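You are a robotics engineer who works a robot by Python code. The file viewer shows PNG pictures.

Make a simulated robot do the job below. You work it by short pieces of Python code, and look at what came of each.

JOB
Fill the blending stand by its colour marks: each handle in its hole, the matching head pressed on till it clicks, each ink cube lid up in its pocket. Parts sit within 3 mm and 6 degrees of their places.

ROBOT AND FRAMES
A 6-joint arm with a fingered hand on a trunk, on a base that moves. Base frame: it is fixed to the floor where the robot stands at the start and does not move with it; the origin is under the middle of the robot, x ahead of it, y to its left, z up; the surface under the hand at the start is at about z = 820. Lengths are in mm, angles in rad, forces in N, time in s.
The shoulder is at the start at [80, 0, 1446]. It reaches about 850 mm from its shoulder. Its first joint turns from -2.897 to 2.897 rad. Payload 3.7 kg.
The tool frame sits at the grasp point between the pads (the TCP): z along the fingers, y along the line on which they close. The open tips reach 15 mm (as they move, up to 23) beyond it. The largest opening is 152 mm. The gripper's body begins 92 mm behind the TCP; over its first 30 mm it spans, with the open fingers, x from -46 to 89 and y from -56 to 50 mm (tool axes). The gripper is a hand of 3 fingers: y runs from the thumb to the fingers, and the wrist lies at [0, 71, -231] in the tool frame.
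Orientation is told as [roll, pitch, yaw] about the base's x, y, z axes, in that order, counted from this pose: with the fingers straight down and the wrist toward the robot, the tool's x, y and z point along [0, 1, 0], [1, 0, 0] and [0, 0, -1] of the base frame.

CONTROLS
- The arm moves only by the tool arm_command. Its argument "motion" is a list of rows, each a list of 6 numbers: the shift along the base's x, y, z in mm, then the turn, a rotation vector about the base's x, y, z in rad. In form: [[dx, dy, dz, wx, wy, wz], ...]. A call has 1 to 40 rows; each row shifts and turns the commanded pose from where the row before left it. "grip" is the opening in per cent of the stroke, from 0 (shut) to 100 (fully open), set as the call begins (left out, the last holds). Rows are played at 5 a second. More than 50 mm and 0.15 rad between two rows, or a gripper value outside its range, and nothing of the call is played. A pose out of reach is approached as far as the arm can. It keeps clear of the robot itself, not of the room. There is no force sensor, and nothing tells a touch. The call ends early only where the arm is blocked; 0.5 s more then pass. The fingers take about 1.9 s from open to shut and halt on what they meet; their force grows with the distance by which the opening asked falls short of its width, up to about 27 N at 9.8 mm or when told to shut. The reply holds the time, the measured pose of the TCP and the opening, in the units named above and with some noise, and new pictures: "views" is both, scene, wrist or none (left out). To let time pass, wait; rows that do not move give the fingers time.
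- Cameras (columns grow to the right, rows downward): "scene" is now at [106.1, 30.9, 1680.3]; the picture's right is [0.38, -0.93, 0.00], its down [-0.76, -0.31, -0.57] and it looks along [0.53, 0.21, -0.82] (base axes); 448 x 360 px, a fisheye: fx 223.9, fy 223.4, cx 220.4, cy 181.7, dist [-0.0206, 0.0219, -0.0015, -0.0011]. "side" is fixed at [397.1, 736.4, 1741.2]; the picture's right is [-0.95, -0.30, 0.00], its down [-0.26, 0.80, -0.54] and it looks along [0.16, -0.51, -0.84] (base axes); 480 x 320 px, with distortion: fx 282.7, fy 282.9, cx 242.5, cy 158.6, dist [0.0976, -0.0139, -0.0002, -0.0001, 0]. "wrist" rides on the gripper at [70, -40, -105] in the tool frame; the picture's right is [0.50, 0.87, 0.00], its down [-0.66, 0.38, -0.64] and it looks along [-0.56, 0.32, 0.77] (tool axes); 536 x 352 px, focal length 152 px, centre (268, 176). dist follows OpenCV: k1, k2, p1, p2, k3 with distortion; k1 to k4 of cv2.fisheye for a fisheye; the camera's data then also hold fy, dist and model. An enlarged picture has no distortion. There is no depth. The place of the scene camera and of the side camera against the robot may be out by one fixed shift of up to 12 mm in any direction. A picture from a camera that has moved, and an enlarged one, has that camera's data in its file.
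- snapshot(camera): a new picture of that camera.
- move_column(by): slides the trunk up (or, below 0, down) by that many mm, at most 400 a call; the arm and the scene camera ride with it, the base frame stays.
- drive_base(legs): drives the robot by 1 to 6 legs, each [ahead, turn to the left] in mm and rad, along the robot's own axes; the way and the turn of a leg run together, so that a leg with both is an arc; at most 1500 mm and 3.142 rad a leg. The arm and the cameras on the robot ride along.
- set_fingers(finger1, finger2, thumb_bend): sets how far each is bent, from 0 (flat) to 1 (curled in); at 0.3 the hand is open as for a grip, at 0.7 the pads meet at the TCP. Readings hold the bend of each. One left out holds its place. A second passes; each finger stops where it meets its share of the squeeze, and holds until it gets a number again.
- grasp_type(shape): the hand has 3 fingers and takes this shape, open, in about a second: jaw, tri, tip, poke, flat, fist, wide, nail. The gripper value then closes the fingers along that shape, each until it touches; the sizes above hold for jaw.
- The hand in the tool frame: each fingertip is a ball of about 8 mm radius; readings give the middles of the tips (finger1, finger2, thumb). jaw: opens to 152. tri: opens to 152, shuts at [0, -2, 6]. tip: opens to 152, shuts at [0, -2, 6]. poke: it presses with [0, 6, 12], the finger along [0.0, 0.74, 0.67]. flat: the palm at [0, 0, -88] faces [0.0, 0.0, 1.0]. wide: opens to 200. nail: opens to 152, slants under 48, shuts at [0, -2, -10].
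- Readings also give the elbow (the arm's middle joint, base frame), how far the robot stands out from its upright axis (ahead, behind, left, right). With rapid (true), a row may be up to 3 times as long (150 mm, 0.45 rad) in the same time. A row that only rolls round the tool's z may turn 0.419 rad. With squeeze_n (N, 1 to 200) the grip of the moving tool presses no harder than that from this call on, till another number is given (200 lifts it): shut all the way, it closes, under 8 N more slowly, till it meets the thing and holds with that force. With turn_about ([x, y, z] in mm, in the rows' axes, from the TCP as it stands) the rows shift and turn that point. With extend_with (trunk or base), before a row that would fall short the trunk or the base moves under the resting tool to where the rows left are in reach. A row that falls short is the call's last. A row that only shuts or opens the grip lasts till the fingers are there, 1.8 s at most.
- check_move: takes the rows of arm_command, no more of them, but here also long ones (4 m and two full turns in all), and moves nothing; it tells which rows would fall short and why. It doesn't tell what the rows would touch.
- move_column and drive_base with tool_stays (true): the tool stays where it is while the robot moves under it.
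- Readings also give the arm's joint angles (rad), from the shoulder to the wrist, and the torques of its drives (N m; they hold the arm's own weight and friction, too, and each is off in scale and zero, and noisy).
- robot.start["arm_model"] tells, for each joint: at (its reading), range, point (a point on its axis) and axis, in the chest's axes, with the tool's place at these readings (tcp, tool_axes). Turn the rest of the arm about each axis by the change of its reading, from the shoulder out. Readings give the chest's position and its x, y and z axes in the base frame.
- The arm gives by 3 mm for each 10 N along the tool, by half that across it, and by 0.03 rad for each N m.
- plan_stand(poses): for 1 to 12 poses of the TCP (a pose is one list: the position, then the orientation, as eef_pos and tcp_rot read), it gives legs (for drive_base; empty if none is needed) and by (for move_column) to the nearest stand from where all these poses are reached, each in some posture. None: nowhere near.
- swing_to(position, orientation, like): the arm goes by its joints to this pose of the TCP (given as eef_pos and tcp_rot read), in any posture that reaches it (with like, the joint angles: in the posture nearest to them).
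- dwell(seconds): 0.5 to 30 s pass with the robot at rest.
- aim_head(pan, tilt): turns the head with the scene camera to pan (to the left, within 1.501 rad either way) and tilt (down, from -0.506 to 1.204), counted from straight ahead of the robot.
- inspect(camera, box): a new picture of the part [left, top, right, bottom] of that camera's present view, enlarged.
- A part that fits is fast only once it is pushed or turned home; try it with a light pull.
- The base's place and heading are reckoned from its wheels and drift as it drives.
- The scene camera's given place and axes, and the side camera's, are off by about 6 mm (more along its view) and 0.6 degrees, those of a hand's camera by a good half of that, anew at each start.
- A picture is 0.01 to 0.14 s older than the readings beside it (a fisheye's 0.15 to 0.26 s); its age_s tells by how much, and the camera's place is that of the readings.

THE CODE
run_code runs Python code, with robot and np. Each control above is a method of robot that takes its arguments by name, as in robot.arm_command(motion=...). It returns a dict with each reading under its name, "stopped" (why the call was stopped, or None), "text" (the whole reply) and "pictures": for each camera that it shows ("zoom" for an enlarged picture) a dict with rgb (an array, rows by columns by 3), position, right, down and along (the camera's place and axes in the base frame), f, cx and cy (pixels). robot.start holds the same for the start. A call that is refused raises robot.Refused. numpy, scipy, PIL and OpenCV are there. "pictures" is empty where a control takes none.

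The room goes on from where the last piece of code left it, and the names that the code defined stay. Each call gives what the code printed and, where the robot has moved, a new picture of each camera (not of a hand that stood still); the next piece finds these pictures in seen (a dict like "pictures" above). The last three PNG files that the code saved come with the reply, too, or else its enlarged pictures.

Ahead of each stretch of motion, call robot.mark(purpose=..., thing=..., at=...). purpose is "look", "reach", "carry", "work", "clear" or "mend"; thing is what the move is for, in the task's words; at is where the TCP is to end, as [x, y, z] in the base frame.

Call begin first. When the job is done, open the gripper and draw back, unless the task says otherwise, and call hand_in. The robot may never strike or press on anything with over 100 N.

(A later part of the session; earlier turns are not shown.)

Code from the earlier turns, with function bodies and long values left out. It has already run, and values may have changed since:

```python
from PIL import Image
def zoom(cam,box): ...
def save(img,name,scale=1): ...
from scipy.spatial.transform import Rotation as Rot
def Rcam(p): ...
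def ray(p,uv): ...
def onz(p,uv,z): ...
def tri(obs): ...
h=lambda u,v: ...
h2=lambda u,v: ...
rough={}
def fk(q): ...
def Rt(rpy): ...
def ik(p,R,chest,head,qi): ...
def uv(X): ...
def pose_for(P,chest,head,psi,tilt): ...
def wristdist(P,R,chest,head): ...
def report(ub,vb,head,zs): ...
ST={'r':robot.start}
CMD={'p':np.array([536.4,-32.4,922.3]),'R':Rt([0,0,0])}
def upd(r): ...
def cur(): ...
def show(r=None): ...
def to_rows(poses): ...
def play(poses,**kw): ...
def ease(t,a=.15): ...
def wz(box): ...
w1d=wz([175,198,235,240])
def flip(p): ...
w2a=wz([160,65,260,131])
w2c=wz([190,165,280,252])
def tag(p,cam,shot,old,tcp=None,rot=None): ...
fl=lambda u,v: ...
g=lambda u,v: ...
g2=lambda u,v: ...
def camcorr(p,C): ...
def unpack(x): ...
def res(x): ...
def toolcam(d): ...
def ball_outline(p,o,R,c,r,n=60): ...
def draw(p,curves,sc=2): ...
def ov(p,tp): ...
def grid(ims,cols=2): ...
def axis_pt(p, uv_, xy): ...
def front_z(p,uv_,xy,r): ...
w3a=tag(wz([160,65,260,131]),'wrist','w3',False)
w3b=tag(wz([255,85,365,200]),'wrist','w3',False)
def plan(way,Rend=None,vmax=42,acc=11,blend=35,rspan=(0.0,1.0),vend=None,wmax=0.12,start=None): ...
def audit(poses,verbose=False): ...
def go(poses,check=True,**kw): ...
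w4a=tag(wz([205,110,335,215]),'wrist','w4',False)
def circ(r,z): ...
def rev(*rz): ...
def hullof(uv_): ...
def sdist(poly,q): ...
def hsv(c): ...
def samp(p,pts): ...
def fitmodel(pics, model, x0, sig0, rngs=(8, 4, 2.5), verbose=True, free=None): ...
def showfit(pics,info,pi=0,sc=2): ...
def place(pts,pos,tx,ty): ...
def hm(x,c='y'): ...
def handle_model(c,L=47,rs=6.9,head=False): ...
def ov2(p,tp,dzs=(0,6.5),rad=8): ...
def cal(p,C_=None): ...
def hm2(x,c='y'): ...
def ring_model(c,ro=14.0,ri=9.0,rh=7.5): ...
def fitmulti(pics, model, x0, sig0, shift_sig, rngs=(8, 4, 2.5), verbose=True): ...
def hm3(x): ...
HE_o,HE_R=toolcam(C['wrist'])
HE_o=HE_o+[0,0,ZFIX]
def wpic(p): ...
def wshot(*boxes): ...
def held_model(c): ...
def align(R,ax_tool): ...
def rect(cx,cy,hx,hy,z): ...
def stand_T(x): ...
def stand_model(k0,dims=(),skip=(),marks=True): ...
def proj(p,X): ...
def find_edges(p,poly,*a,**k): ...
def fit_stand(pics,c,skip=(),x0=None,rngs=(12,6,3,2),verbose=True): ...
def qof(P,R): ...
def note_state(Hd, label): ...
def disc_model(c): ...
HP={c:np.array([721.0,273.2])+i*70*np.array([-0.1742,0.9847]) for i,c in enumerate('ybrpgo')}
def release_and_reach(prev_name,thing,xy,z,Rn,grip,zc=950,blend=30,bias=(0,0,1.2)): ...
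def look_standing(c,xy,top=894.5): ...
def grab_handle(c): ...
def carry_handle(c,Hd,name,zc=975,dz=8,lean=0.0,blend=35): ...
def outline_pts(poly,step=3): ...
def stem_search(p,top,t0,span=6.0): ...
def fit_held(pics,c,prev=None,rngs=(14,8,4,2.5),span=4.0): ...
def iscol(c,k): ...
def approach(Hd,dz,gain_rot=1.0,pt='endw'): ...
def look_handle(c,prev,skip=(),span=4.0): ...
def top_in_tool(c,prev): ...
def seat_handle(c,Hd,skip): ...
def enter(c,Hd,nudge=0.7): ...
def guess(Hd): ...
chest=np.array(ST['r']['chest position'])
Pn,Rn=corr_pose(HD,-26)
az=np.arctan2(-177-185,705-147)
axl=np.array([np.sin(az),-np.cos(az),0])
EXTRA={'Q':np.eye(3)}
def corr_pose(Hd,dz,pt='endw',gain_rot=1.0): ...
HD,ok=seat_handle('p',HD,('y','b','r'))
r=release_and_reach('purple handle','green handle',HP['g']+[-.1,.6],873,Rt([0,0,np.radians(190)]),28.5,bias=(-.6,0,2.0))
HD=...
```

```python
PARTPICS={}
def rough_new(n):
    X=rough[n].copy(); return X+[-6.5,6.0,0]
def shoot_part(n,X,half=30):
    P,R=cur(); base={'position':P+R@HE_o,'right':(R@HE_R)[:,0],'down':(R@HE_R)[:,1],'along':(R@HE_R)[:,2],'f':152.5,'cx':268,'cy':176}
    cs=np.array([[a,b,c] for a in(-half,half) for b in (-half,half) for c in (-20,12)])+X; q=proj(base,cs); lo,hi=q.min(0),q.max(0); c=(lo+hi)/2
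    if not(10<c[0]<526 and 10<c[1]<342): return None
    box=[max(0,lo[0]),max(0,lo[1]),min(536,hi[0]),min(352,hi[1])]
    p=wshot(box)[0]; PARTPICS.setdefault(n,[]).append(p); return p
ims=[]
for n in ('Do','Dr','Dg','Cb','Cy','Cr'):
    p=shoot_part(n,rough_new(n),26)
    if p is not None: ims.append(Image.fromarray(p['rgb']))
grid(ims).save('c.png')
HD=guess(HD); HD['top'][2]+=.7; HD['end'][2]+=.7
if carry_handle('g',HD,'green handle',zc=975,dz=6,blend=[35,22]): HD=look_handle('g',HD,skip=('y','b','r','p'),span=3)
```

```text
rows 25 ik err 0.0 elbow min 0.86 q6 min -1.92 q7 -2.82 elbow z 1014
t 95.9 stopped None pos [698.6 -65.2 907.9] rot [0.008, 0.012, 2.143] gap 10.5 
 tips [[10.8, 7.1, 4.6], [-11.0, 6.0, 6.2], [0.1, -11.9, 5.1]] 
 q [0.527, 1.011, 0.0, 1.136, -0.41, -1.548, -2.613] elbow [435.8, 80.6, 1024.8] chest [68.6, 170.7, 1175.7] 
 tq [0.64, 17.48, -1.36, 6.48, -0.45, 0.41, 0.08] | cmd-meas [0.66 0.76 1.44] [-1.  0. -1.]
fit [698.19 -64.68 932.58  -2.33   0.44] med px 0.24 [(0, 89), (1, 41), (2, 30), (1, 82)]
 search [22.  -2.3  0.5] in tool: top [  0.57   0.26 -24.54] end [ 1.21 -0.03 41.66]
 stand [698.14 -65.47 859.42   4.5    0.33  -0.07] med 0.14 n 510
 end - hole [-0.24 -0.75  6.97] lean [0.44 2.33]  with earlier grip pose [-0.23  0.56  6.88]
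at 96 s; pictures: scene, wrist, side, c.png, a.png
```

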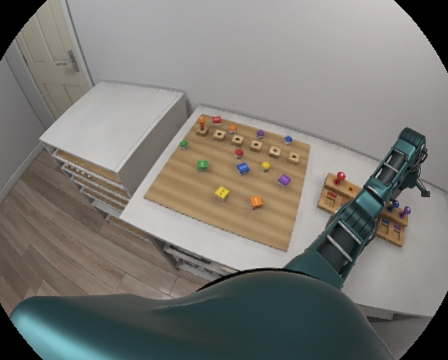

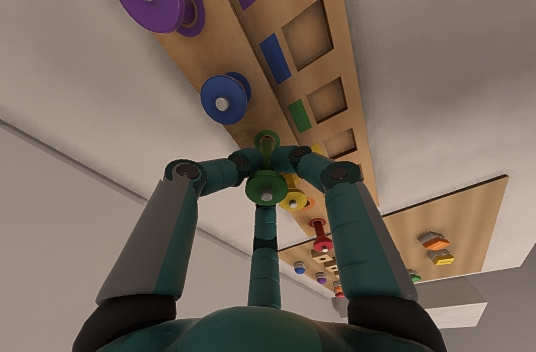

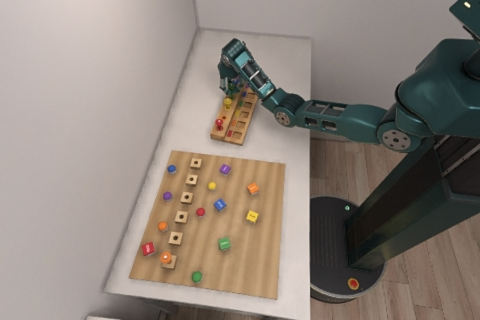

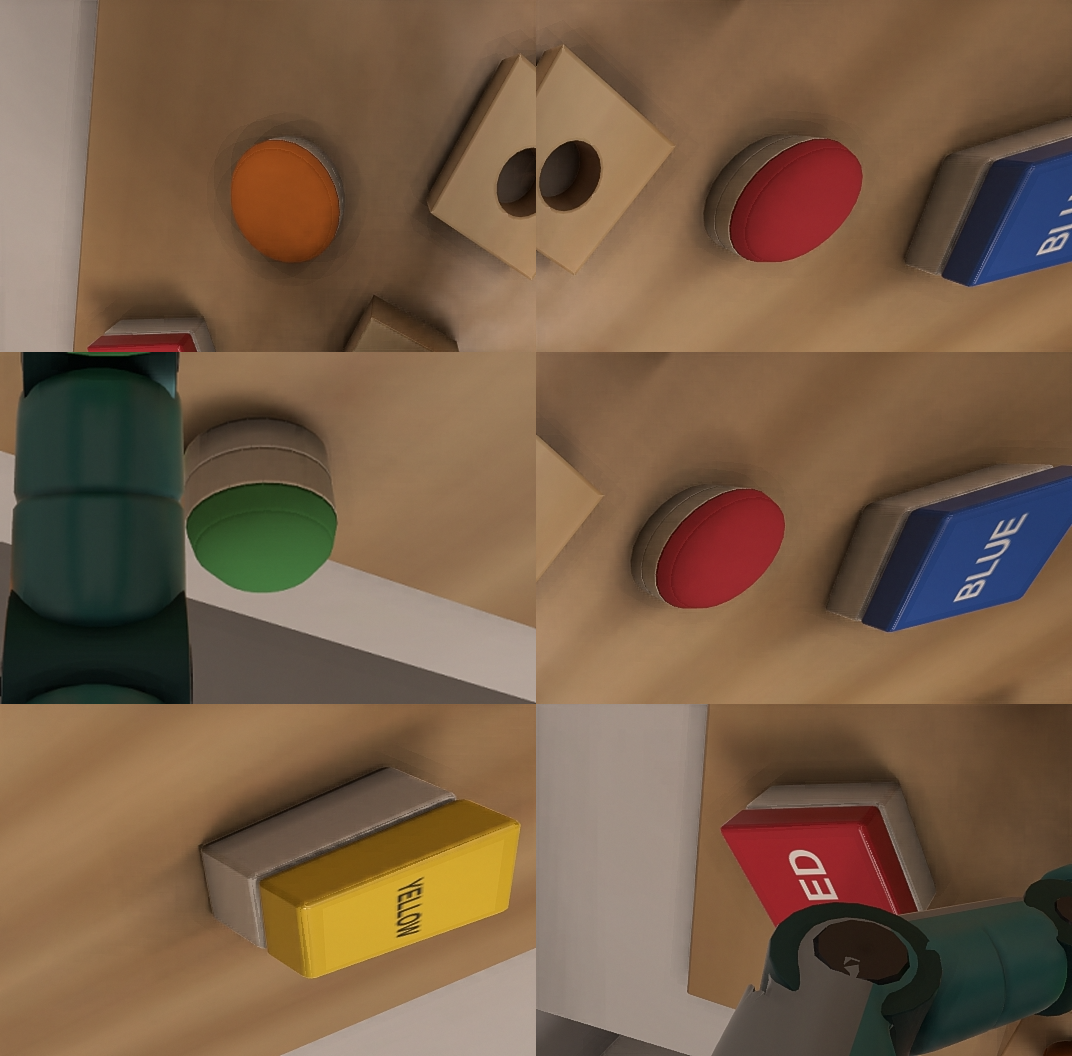

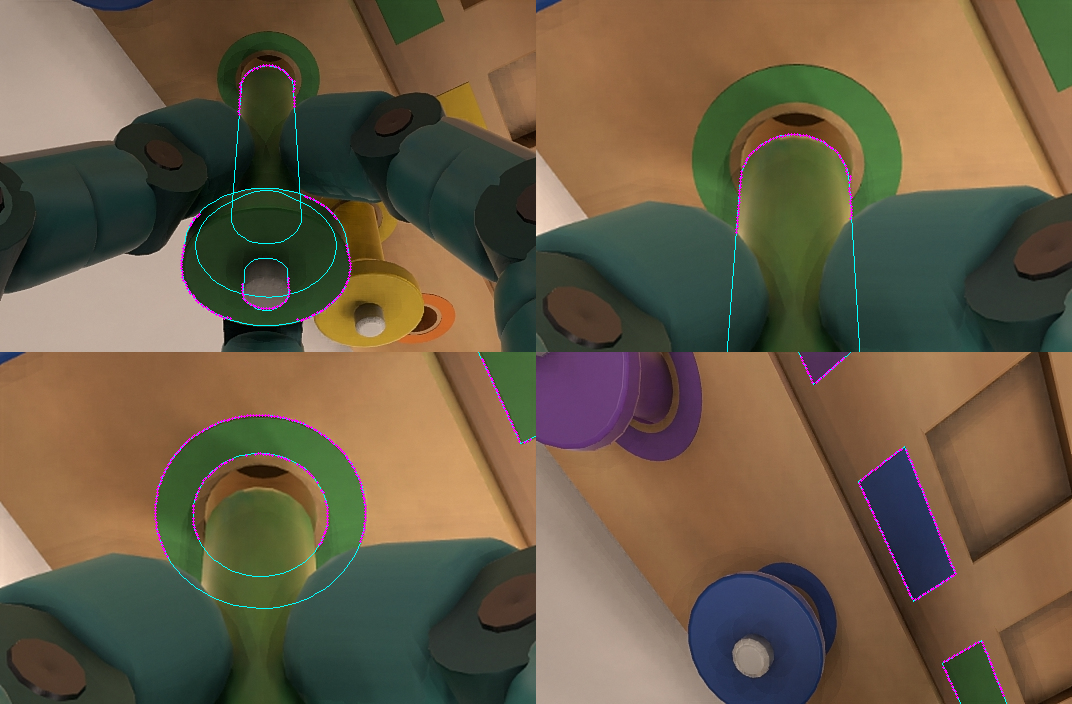

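```python
HD,ok=seat_handle('g',HD,('y','b','r','p')); print(ok)
```

```text
step [ 0.05 -0.22 -5.55]
t 96.7 stopped None pos [699.9 -65.3 901.5] rot [-0.012, -0.002, 2.141] gap 10.4 
 tips [[10.8, 7.1, 4.6], [-11.0, 6.0, 6.2], [0.1, -11.9, 5.1]] 
 q [0.539, 1.009, 0.0, 1.119, -0.384, -1.538, -2.604] elbow [436.6, 81.2, 1022.9] chest [68.5, 170.6, 1175.7] 
 tq [0.44, 17.45, -1.5, 6.45, -0.45, 0.31, 0.04] | cmd-meas [-0.59  0.64  2.29] [0. 5. 1.]
fit [698.88 -66.15 926.46   0.    -0.32] med px 0.32 [(0, 86), (1, 25), (2, 29), (1, 77)]
 search [20.1 -0.  -0.3] in tool: top [  0.55   0.27 -24.53] end [ 1.18 -0.01 41.67]
 stand [698.37 -65.25 859.38   4.35   0.18  -0.04] med 0.15 n 456
 end - hole [ 0.72 -0.89  0.88] lean [-0.32 -0.  ]  with earlier grip pose [ 0.71 -0.93  0.89]
step [-0.72  0.89 -0.08]
t 97.4 stopped None pos [699.7 -64.1 902.5] rot [-0.012, -0.002, 2.143] gap 10.5 
 tips [[10.8, 7.1, 4.6], [-11.0, 6.0, 6.2], [0.1, -11.9, 5.1]] 
 q [0.536, 1.009, 0.0, 1.121, -0.386, -1.538, -2.602] elbow [436.6, 81.2, 1022.9] chest [68.6, 170.8, 1175.7] 
 tq [0.49, 17.62, -1.32, 6.14, -0.46, 0.34, 0.04] | cmd-meas [-1.11  0.34  1.21] [ 0.  5. -1.]
fit [699.05 -64.26 926.96  -0.33  -0.43] med px 0.27 [(0, 91), (1, 31), (2, 29), (1, 81)]
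 search [21.9 -0.4 -0.4] in tool: top [  0.53   0.38 -24.53] end [ 1.2  -0.14 41.66]
 stand [698.2  -65.09 860.08   4.45   0.19  -0.08] med 0.15 n 486
 end - hole [1.14 0.62 0.68] lean [-0.43  0.33]  with earlier grip pose [1.08 0.75 0.67]
False
at 97 s; pictures: scene, wrist, side, a.png
```

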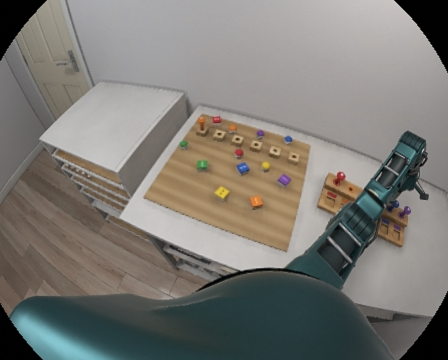

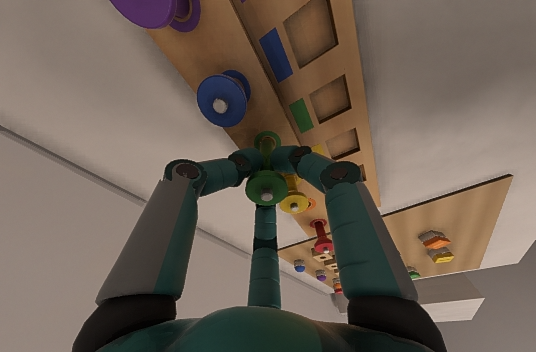

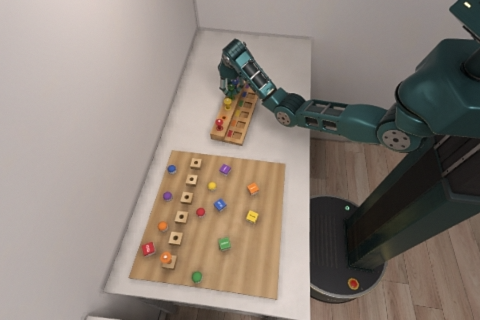

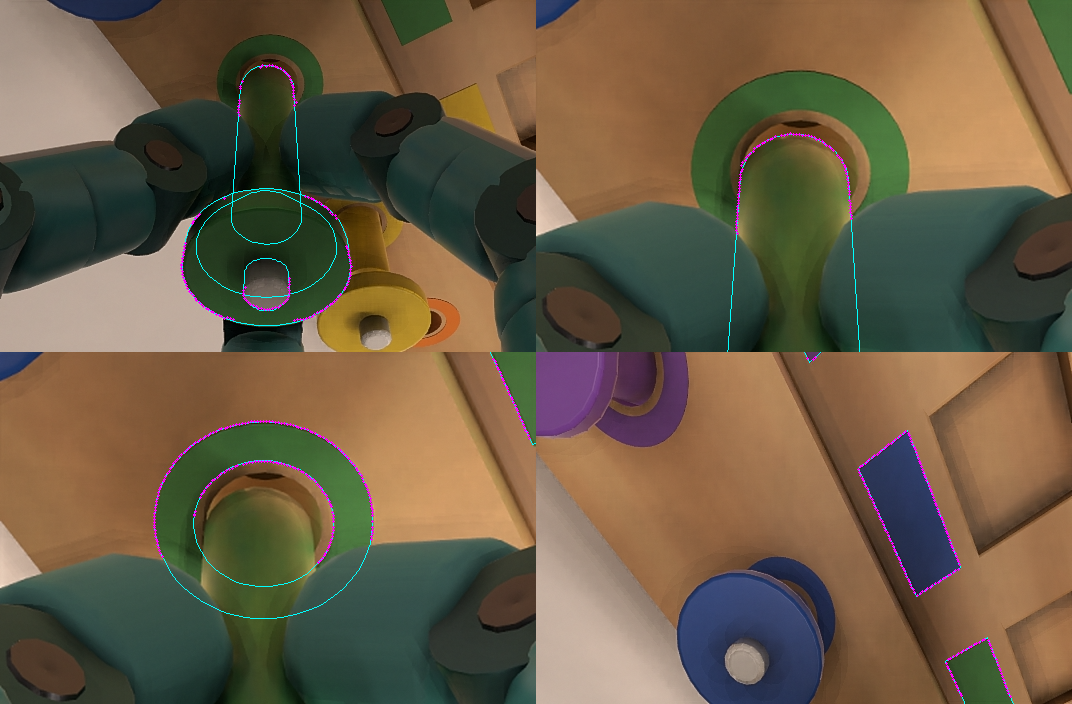

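```python
ok=enter('g',HD,nudge=0.65); print(ok)
```

```text
t 98.5 stopped None pos [699.  -64.8 898.1] rot [-0.012, -0.002, 2.143] gap 10.6 
 tips [[10.8, 7.1, 4.6], [-11.0, 6.0, 6.2], [0.1, -11.9, 5.1]] 
 q [0.538, 1.002, 0.0, 1.121, -0.384, -1.531, -2.601] elbow [434.2, 76.8, 1021.1] chest [68.5, 170.7, 1175.7] 
 tq [0.25, 17.21, -1.48, 6.33, -0.49, 0.23, 0.06] | cmd-meas [-1.15  0.63  0.93] [ 0.  5. -1.]
 disc top [698.42 -65.36 922.54] in tool [  0.51   0.16 -24.46] med 0.24
 depth 3.7
t 100.0 stopped None pos [697.9 -64.3 875.6] rot [-0.01, -0.002, 2.143] gap 10.6 
 tips [[10.8, 7.1, 4.6], [-11.0, 6.0, 6.2], [0.1, -11.9, 5.1]] 
 q [0.538, 0.967, 0.0, 1.107, -0.386, -1.485, -2.583] elbow [428.8, 78.1, 1011.8] chest [68.6, 170.7, 1175.7] 
 tq [0.77, 17.94, -1.39, 6.08, -0.54, 0.25, 0.01] | cmd-meas [-0.16  0.27  1.57] [ 1.  4. -1.]
 disc top [697.5  -65.19 899.89] in tool [  0.59   0.09 -24.47] med 0.26
True
at 100 s; pictures: scene, wrist, side, a.png
```

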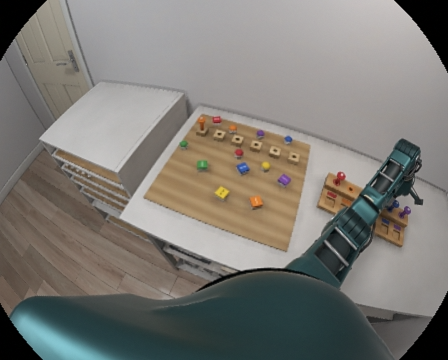

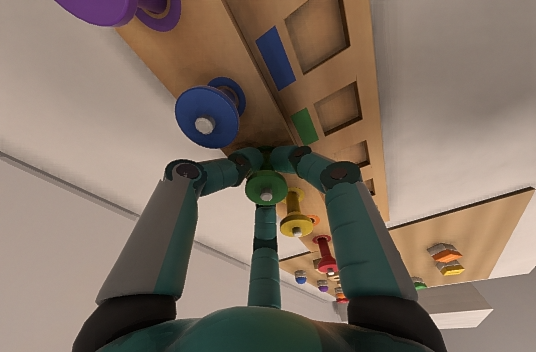

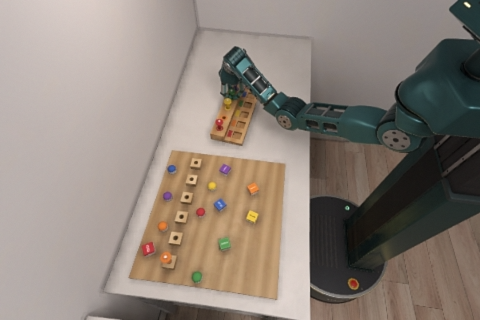

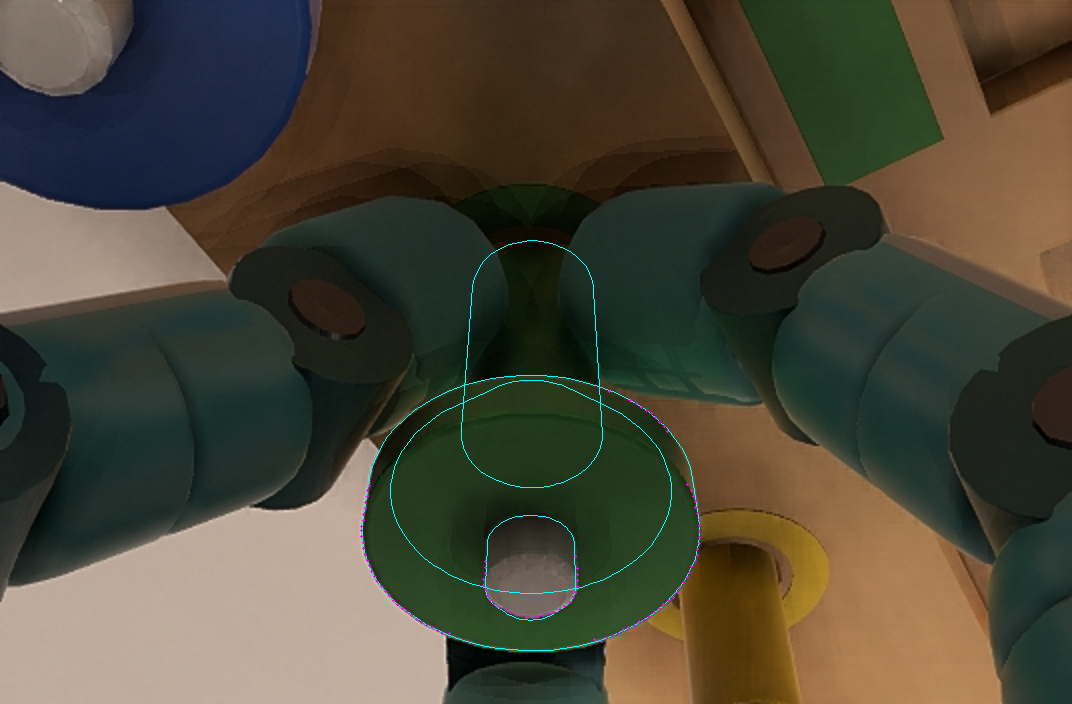

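```python
def Rlean(xy,psi_deg,lean):
    return pose_for([xy[0],xy[1],0],ST['r']['chest position'],.1772,np.radians(psi_deg),lean)[0]
def release_and_reach(prev_name,thing,xy,z,Rn,grip,zc=950,blend=30,bias=(0,0,1.2),rspan=(.13,.82),mid=None):
    tgt=np.array([xy[0],xy[1],z])+bias
    zc0,zc1=(zc if hasattr(zc,'__len__') else (zc,zc))
    way=[[CMD['p'][0],CMD['p'][1],zc0]]+([mid] if mid is not None else [])+[[tgt[0],tgt[1],zc1],tgt]
    ps=plan(way,Rn,blend=blend,vend=6,acc=10,rspan=rspan)
    audit(ps); t=robot.check_move(motion=to_rows(ps))['text'].split('\n')[0]
    if 'every row is in reach' not in t: print('NOT PLAYED:',t); return None
    robot.mark(purpose='clear',thing=prev_name,at=[round(CMD['p'][0]),round(CMD['p'][1]),zc0])
    play([(CMD['p'],CMD['R'])],grip=grip); print('opened to',ST['r']['finger_gap'])
    robot.mark(purpose='reach',thing=thing,at=tgt.round().tolist())
    r=play(ps); show(); return r
xy=np.array([659.0,617.8])
r=release_and_reach('green handle','orange handle',xy,873,Rlean(xy,199,.035),28.5,bias=(-.8,.6,2.8),rspan=(.2,.92))
if r:
    XH,P=look_standing('o',xy)
    if np.linalg.norm((XH-P)[:2])<2 and 19.5<(XH-P)[2]<25: HD=grab_handle('o')
```

```text
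rows 28 ik err 0.0 elbow min 0.52 q6 min -1.91 q7 -2.83 elbow z 996
opened to 42.4
t 107.5 stopped None pos [659.5 619.7 873.8] rot [-0.014, 0.029, -2.807] gap 43.0 
 tips [[26.0, 14.9, 6.0], [-25.7, 15.4, 8.0], [-0.8, -29.5, 5.7]] 
 q [-0.565, 1.253, 0.0, 0.45, -0.3, -1.033, -2.663] elbow [392.7, 411.0, 1101.3] chest [68.5, 171.0, 1175.7] 
 tq [0.61, 18.87, -1.31, 6.99, -0.4, 0.32, 0.02] | cmd-meas [-1.3 -1.3  2. ] [-0. -4. -3.]
fit [658.66 618.14 895.44  -0.07   0.16] med px 0.15 [(0, 84), (2, 12)]
 disc - tcp [-1.49 -1.81 21.53]
at 107 s; pictures: scene, wrist, side, a.png
```

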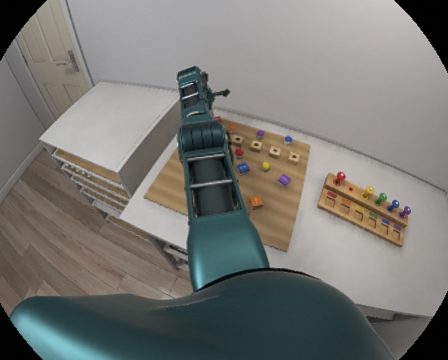

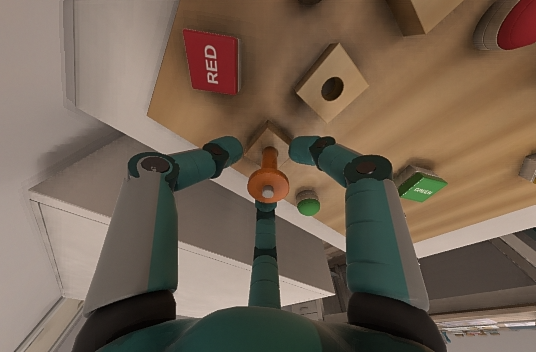

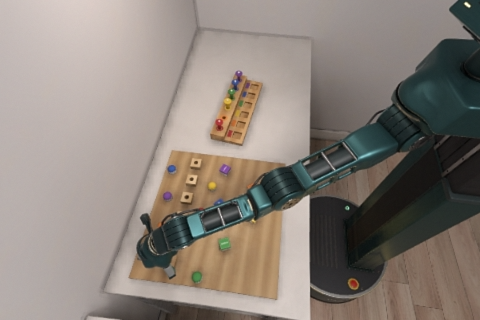

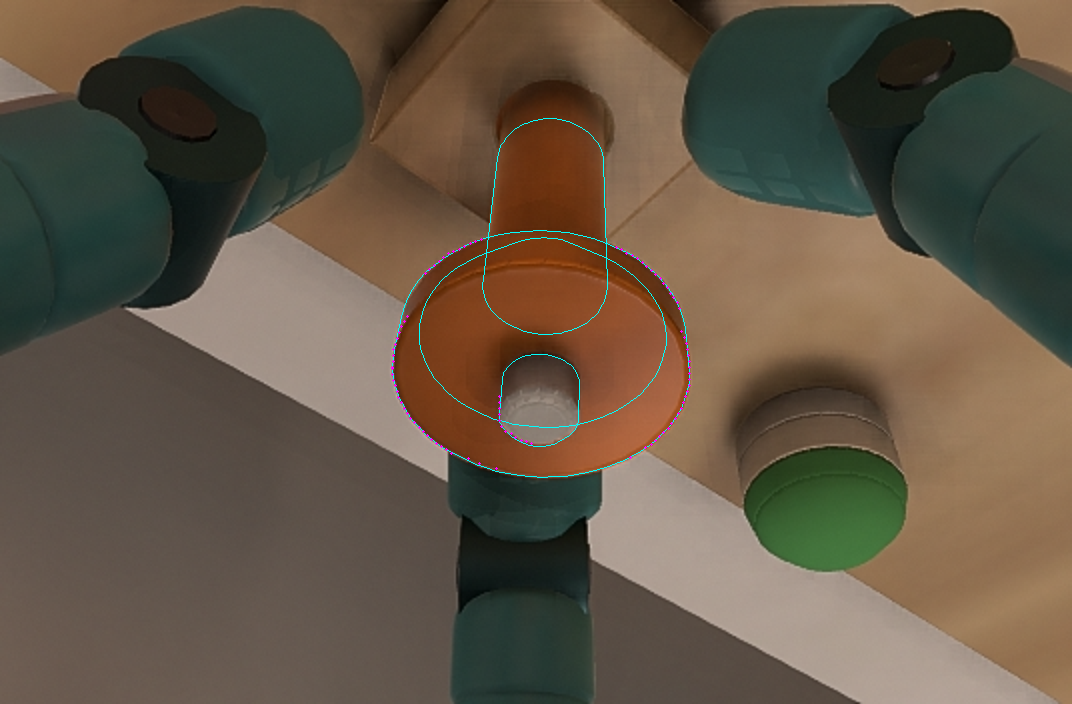

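```python
ims=[]
for n in ('Cr','Dg','Cg'):
    p=shoot_part(n,rough_new(n),28)
    if p is not None: ims.append(Image.fromarray(p['rgb']))
grid(ims).save('c.png')
play([(CMD['p']+np.r_[(XH-P)[:2]*.9,-.8],CMD['R'])])
HD=grab_handle('o')
if 7<ST['r']['finger_gap']<24 and -27<HD['top'][2]<-20:
    HD=guess(HD)
    if carry_handle('o',HD,'orange handle',zc=975,dz=6,blend=[35,22]): HD=look_handle('o',HD,skip=('y','b','r','p','g'),span=3)
```

```text
t 110.0 stopped None pos [658.2 617.8 874.1] rot [-0.014, 0.029, -2.807] gap 12.3 
 tips [[10.3, 6.1, 4.9], [-10.4, 6.5, 4.9], [0.2, -13.5, 3.9]] 
 q [-0.564, 1.222, 0.0, 0.515, -0.295, -1.066, -2.676] elbow [391.1, 412.0, 1094.3] chest [68.4, 170.9, 1175.7] 
 tq [0.52, 19.48, -1.35, 6.58, -0.42, 0.45, 0.05] | cmd-meas [-1.34 -1.03  0.9 ] [-0. -4. -3.]
fit [659.21 618.68 896.78  -0.38   0.3 ] med px 0.28 [(0, 93), (2, 22)]
 top in tool [ -0.79  -1.71 -23.73] lifted 2.3
 lean [1.14 1.11]
rows 27 ik err 0.0 elbow min 0.58 q6 min -1.96 q7 -2.8 elbow z 990
t 115.9 stopped None pos [692.9  47.7 907.4] rot [-0.01, 0.028, 2.146] gap 12.2 
 tips [[10.3, 6.1, 4.9], [-10.4, 6.5, 4.9], [0.2, -13.5, 3.9]] 
 q [0.323, 0.894, 0.0, 1.4, -0.525, -1.731, -2.525] elbow [432.5, 145.1, 989.9] chest [68.5, 170.7, 1175.7] 
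 tq [0.5, 16.12, -1.38, 5.89, -0.54, 0.4, 0.11] | cmd-meas [-0.46  0.44  1.72] [-0.  1. -5.]
fit [693.97  47.07 932.01  -1.14   1.44] med px 0.31 [(0, 75), (1, 42), (2, 21), (1, 81)]
 search [20.6 -1.4  1.7] in tool: top [ -0.67  -1.94 -24.  ] end [ 1.25 -0.18 42.15]
 stand [693.02  46.34 859.97   4.34   0.37  -0.32] med 0.31 n 457
 end - hole [ 0.   -0.03  5.85] lean [1.44 1.14]  with earlier grip pose [0.7  0.89 6.46]
at 116 s; pictures: scene, wrist, side, c.png, b.png, a.png
```

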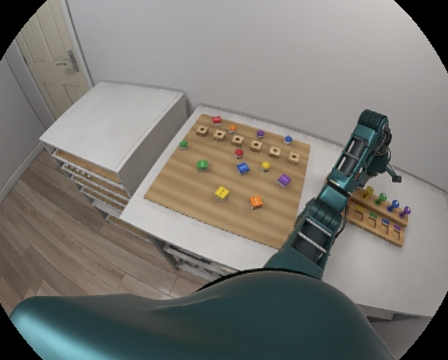

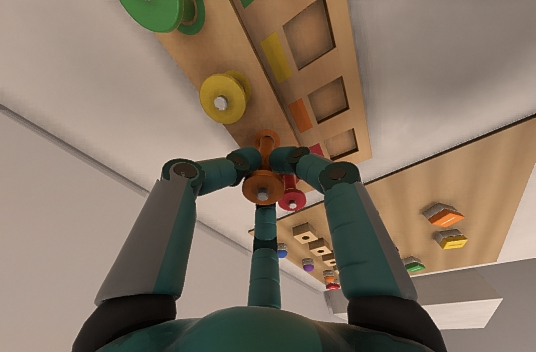

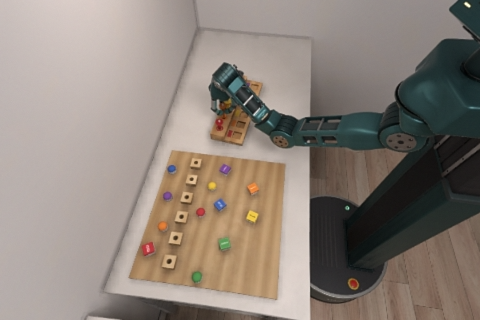

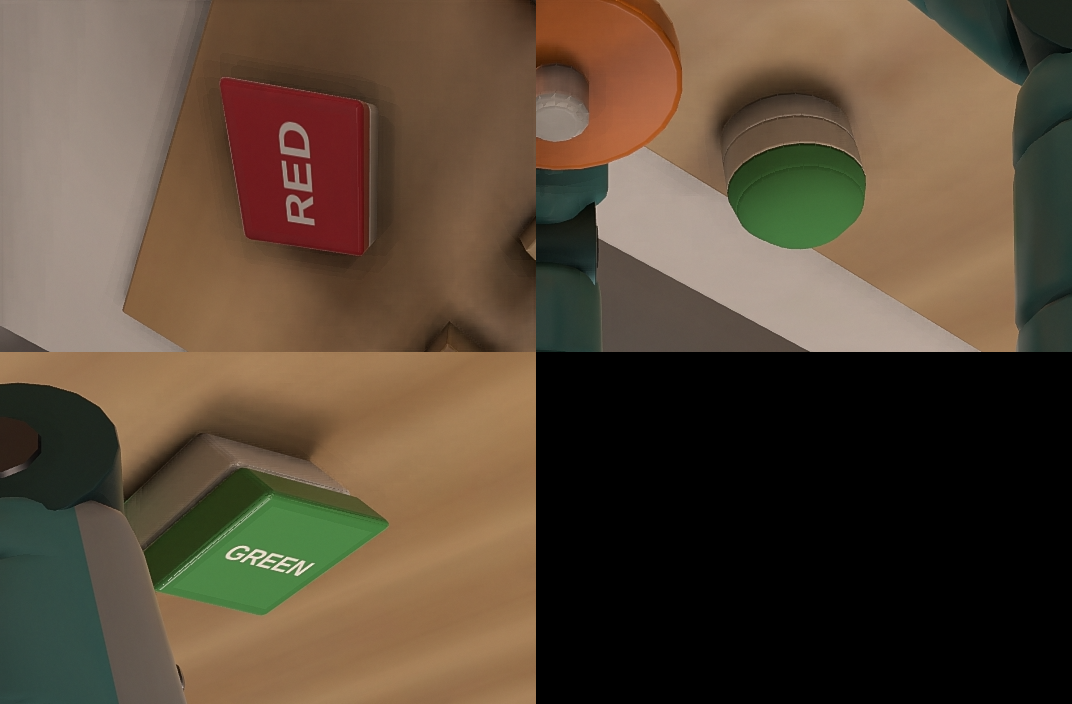

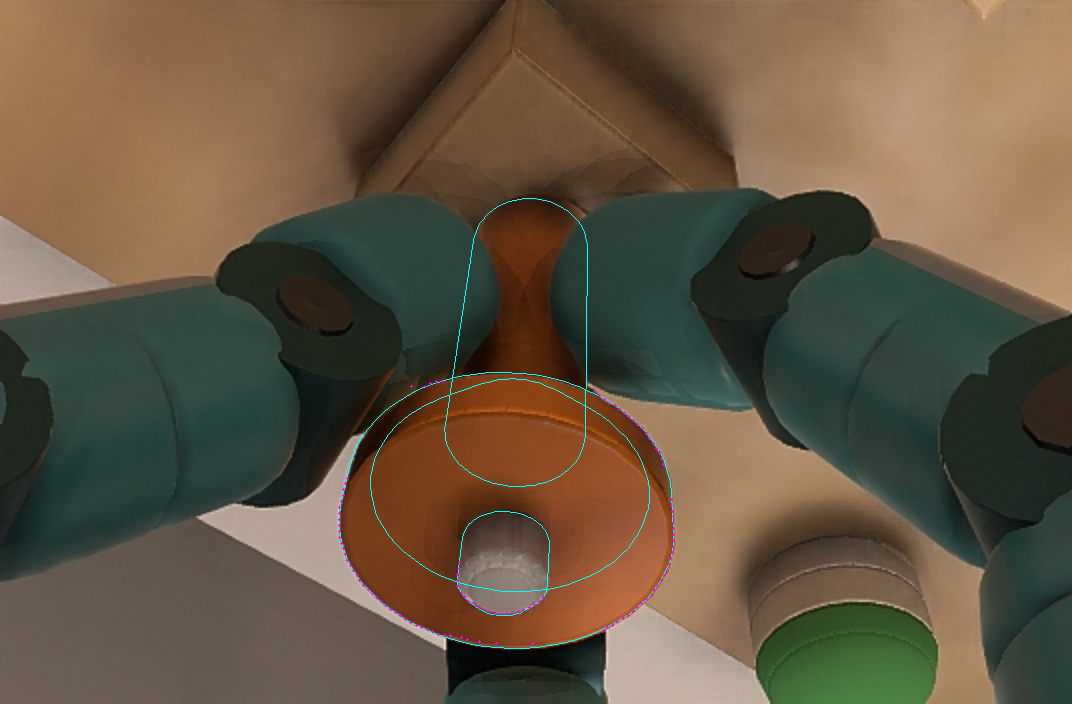

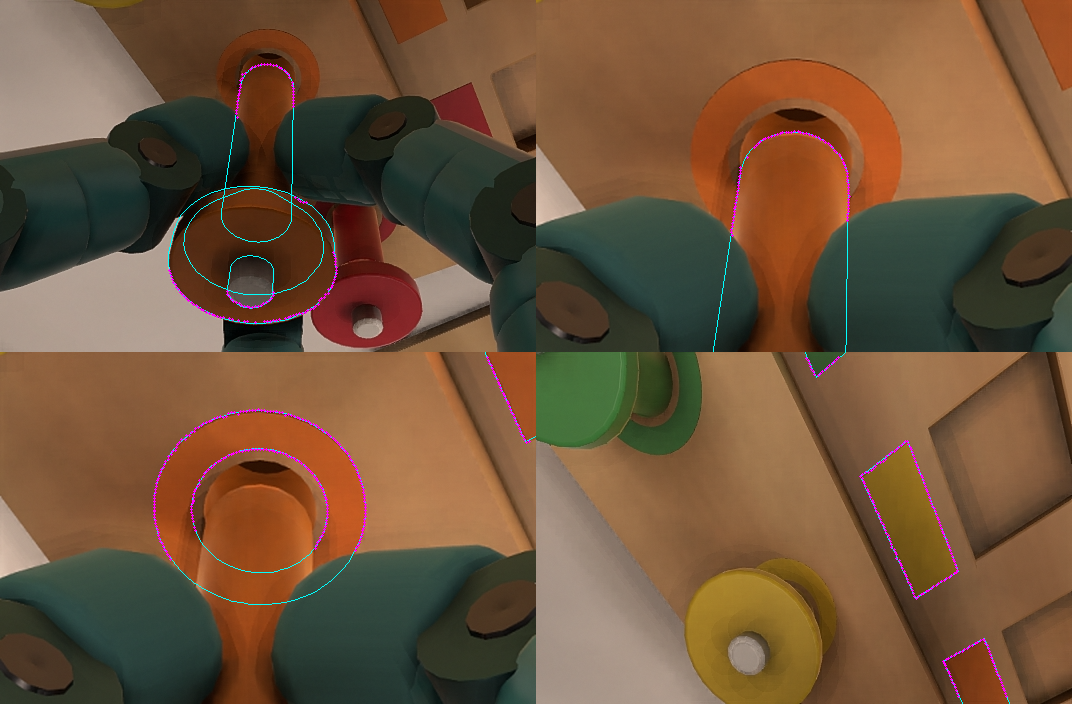

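```python
approach(HD,1.6,gain_rot=0); HD=look_handle('o',HD,('y','b','r','p','g'),span=.4)
if np.linalg.norm(HD['off'][:2])<1.4: print(enter('o',HD,nudge=.65))
```

```text
step [-0.    0.03 -4.25]
t 116.8 stopped None pos [694.1  48.7 903.4] rot [-0.01, 0.028, 2.146] gap 12.2 
 tips [[10.3, 6.1, 4.9], [-10.4, 6.5, 4.9], [0.2, -13.5, 3.9]] 
 q [0.323, 0.885, 0.0, 1.396, -0.525, -1.723, -2.52] elbow [431.3, 146.9, 985.9] chest [68.6, 170.7, 1175.7] 
 tq [0.5, 16.44, -1.38, 5.82, -0.52, 0.31, 0.04] | cmd-meas [-1.66 -0.52  1.47] [-0.  1. -5.]
fit [695.32  48.14 927.36  -1.5    1.51] med px 0.34 [(0, 76), (1, 35), (2, 22), (1, 82)]
 search [20.5 -1.5  1.4] in tool: top [ -0.94  -1.77 -23.84] end [ 1.17 -0.17 42.31]
 stand [693.91  47.29 860.01   4.28   0.24  -0.21] med 0.29 n 442
 end - hole [ 0.41 -0.14  1.16] lean [1.51 1.5 ]  with earlier grip pose [ 0.34 -0.19  1.32]
t 117.9 stopped None pos [691.9  48.7 898. ] rot [-0.01, 0.028, 2.146] gap 12.3 
 tips [[10.3, 6.1, 4.9], [-10.4, 6.5, 4.9], [0.2, -13.5, 3.9]] 
 q [0.321, 0.876, 0.0, 1.395, -0.524, -1.714, -2.515] elbow [428.2, 142.8, 985.5] chest [68.5, 170.7, 1175.7] 
 tq [0.61, 16.46, -1.45, 5.77, -0.51, 0.33, 0.03] | cmd-meas [ 0.28 -0.43  1.71] [-0.  1. -5.]
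 disc top [693.22  47.83 921.83] in tool [ -0.72  -1.89 -23.84] med 0.42
 depth 4.4
t 119.4 stopped None pos [692.7  47.9 876.7] rot [-0.01, 0.028, 2.146] gap 11.8 
 tips [[10.3, 6.1, 4.9], [-10.4, 6.5, 4.9], [0.2, -13.5, 3.9]] 
 q [0.325, 0.84, 0.0, 1.382, -0.52, -1.67, -2.491] elbow [421.7, 145.0, 973.1] chest [68.6, 170.7, 1175.7] 
 tq [0.56, 16.17, -1.54, 5.68, -0.6, 0.33, 0.02] | cmd-meas [-0.18  0.1   1.79] [-0.  1. -5.]
 disc top [693.77  46.52 900.89] in tool [ -0.75  -1.8  -23.49] med 0.43
True
at 119 s; pictures: scene, wrist, side, a.png
```

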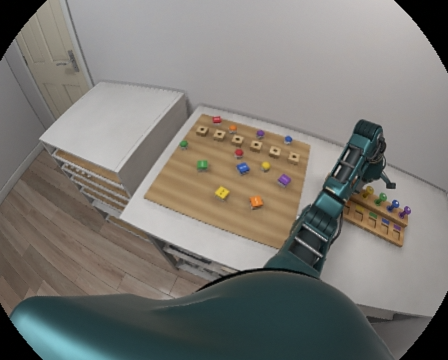

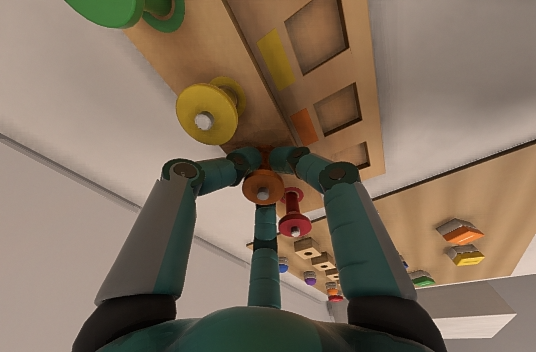

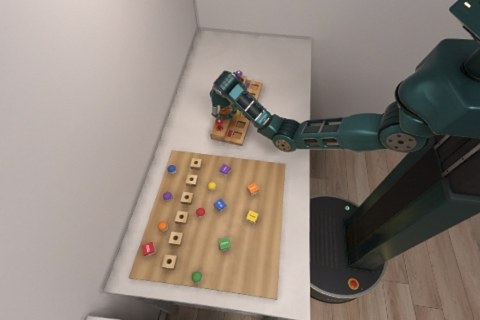

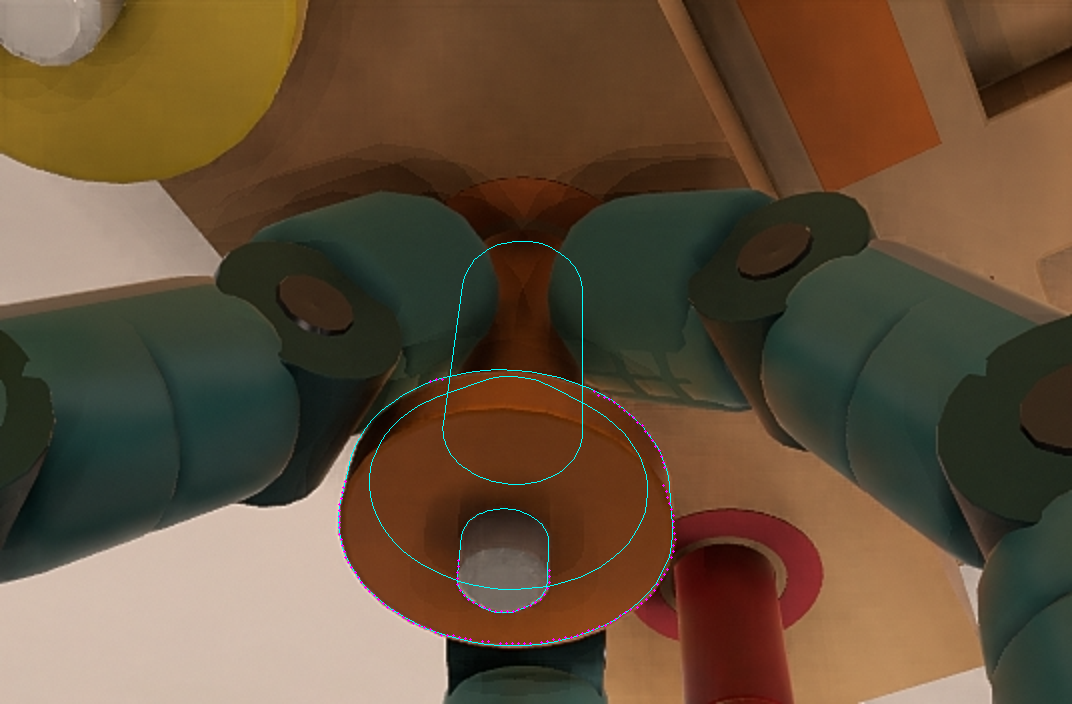

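```python
ZM=828.7
HDIM=dict(rg=14.7,hg=13,rc=15,hb=18,hd=8)
def head_pts(d):
    a=np.linspace(0,np.pi/2,9)[:-1]
    dome=[(d['rc']*np.cos(t),d['hb']+d['hd']*np.sin(t)) for t in a]+[(0.5,d['hb']+d['hd'])]
    return rev((d['rg'],0),(d['rg'],d['hg'])),rev((d['rc'],d['hg']),*dome)
def head_model(c,dims=()):
    def m(x):
        d=dict(HDIM); d.update(zip(dims,x[5:])); T=lambda a:place(a,x[:3],x[3]/100,x[4]/100); g_,c_=head_pts(d)
        return [(T(c_),c,None,[]),(T(g_),'notfinger','any',[0])]
    return m
pics=PARTPICS['Dg']
X0=tri([(pics[0],(260,178)),(pics[1],(260,203))])[0]; print(X0)
x,info=fitmulti(pics,head_model('g',('rg','hg','rc','hb','hd')),[*X0[:2],ZM,0,0,14.7,13,15,18,8],[5,5,.3,.01,.01,1,2,1,2,2],[0,.7],rngs=(20,10,4,2,2))
grid([showfit(info['pics'],info,i,1) for i in range(2)]).save('a.png')
pics=[cal(w1d),wpic(w2a),wpic(w3a)]
x2,info=fitmulti(pics,head_model('b',('rg','hg','rc','hb','hd')),[793,319,ZM,0,0,*x[5:10]],[5,5,.3,.01,.01,1,2,1,2,2],[2,0,.7],rngs=(14,8,4,2,2))
grid([showfit(info['pics'],info,i,1) for i in range(2)]).save('b.png')
```

```text
[560.51 634.54 842.09]
fit [557.91 637.43 829.13  -0.     0.    15.65   9.17  15.44   8.15  12.16  -2.48   0.82] med 0.22 [(0, 0, 208), (0, 1, 108), (1, 0, 193), (1, 1, 100)] 
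 sd [0.34 0.31 0.29 0.01 0.01 0.06 0.56 0.05 0.07 0.09 0.15 0.08]
fit [794.59 320.93 828.82   0.     0.    14.82  14.99  14.73  14.99  11.44   0.02  -0.53   0.08  -0.09] med 0.19 [(0, 0, 126), (0, 1, 86), (1, 0, 162), (1, 1, 77), (2, 0, 162), (2, 1, 80)] 
 sd [0.14 0.14 0.3  0.01 0.01 0.05 0.96 0.03 0.09 0.14 0.07 0.18 0.05 0.05]
at 119 s; pictures: a.png, b.png
```

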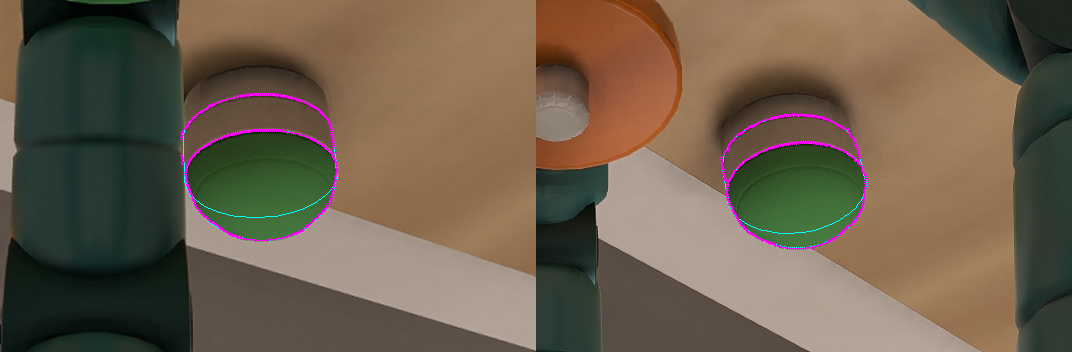

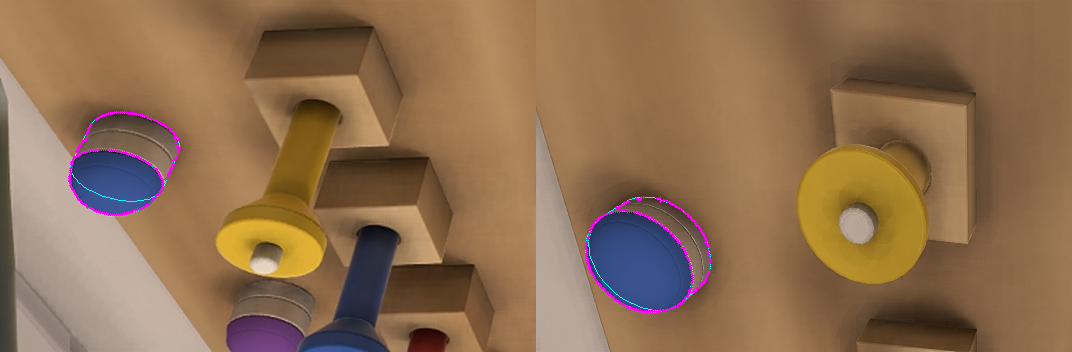

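```python
HDIM=dict(rg=14.9,hg=15,rc=14.8,hb=18.5,hd=7.5)
def head_pts(d):
    a=np.linspace(0,np.pi/2,9)[:-1]; rb=d.get('rb',d['rc']-.4)
    dome=[(rb*np.cos(t),d['hb']+d['hd']*np.sin(t)) for t in a]+[(0.5,d['hb']+d['hd'])]
    return rev((d['rg'],0),(d['rg'],d['hg'])),rev((d['rc'],d['hg']),*dome)
pics=PARTPICS['Dg']
x,info=fitmulti(pics,head_model('g',('rg','hg','rc','hb','hd','rb')),[563,631,ZM,0,0,14.9,15,14.8,18.5,7.5,14.4],[5,5,.3,.01,.01,.3,.3,.3,1,1,.5],[0,.7],rngs=(12,6,3,2,2))
grid([showfit(info['pics'],info,i,1) for i in range(2)]).save('a.png')
HDIM.update(zip(('rg','hg','rc','hb','hd','rb'),x[5:11])); DP={'g':x[:2]}
ims=[]
for c,p in (('b',wpic(w2a)),('o',PARTPICS['Do'][0]),('r',PARTPICS['Dr'][0]),('y',wpic(w4a)),('p',wpic(w4a)),('y',wpic(w3b)),('o',wpic(w2c))):
    X0=rough_new('D'+c); X0={'b':[794.6,321],'p':X0[:2]+[-2,0]}.get(c,X0[:2])
    x,info=fitmodel([p],head_model(c),[*X0,ZM,0,0],[5,5,.3,.01,.01],rngs=(22,12,6,3,2)); DP.setdefault(c,x[:2]); ims.append(showfit([p],info,0,1))
grid(ims[:6]).save('b.png'); print(HDIM,DP)
```

```text
fit [564.58 631.31 828.48  -0.     0.    14.94  14.35  14.86  16.25   9.42  14.06   0.26  -0.73] med 0.25 [(0, 0, 208), (0, 1, 131), (1, 0, 194), (1, 1, 117)] 
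 sd [0.31 0.29 0.28 0.01 0.01 0.05 0.06 0.05 0.37 0.44 0.13 0.13 0.08]
fit [795.   321.36 828.6   -0.     0.  ] med px 0.23 [(0, 109), (1, 51)]
fit [729.07 525.26 827.98   0.     0.  ] med px 0.28 [(0, 122), (1, 36)]
fit [630.91 444.69 828.5    0.    -0.  ] med px 0.28 [(0, 133), (1, 68)]
fit [631.6  340.88 828.7   -0.    -0.  ] med px 0.23 [(0, 62), (1, 35)]
fit [762.02 422.96 828.68  -0.     0.  ] med px 0.41 [(0, 54), (1, 34)]
fit [630.28 341.74 828.65  -0.     0.  ] med px 0.36 [(0, 48), (1, 20)]
fit [729.42 523.56 828.7   -0.     0.  ] med px 0.35 [(0, 46), (1, 25)]
{'rg': np.float64(14.942770575748822), 'hg': np.float64(14.353479115852787), 'rc': np.float64(14.864137377360374), 'hb': np.float64(16.251858504924876), 'hd': np.float64(9.415431658652263), 'rb': np.float64(14.059415009761048)} {'g': array([564.58, 631.31]), 'b': array([795.  , 321.36]), 'o': array([729.07, 525.26]), 'r': array([630.91, 444.69]), 'y': array([631.6 , 340.88]), 'p': array([762.02, 422.96])}
at 119 s; pictures: a.png, b.png
```

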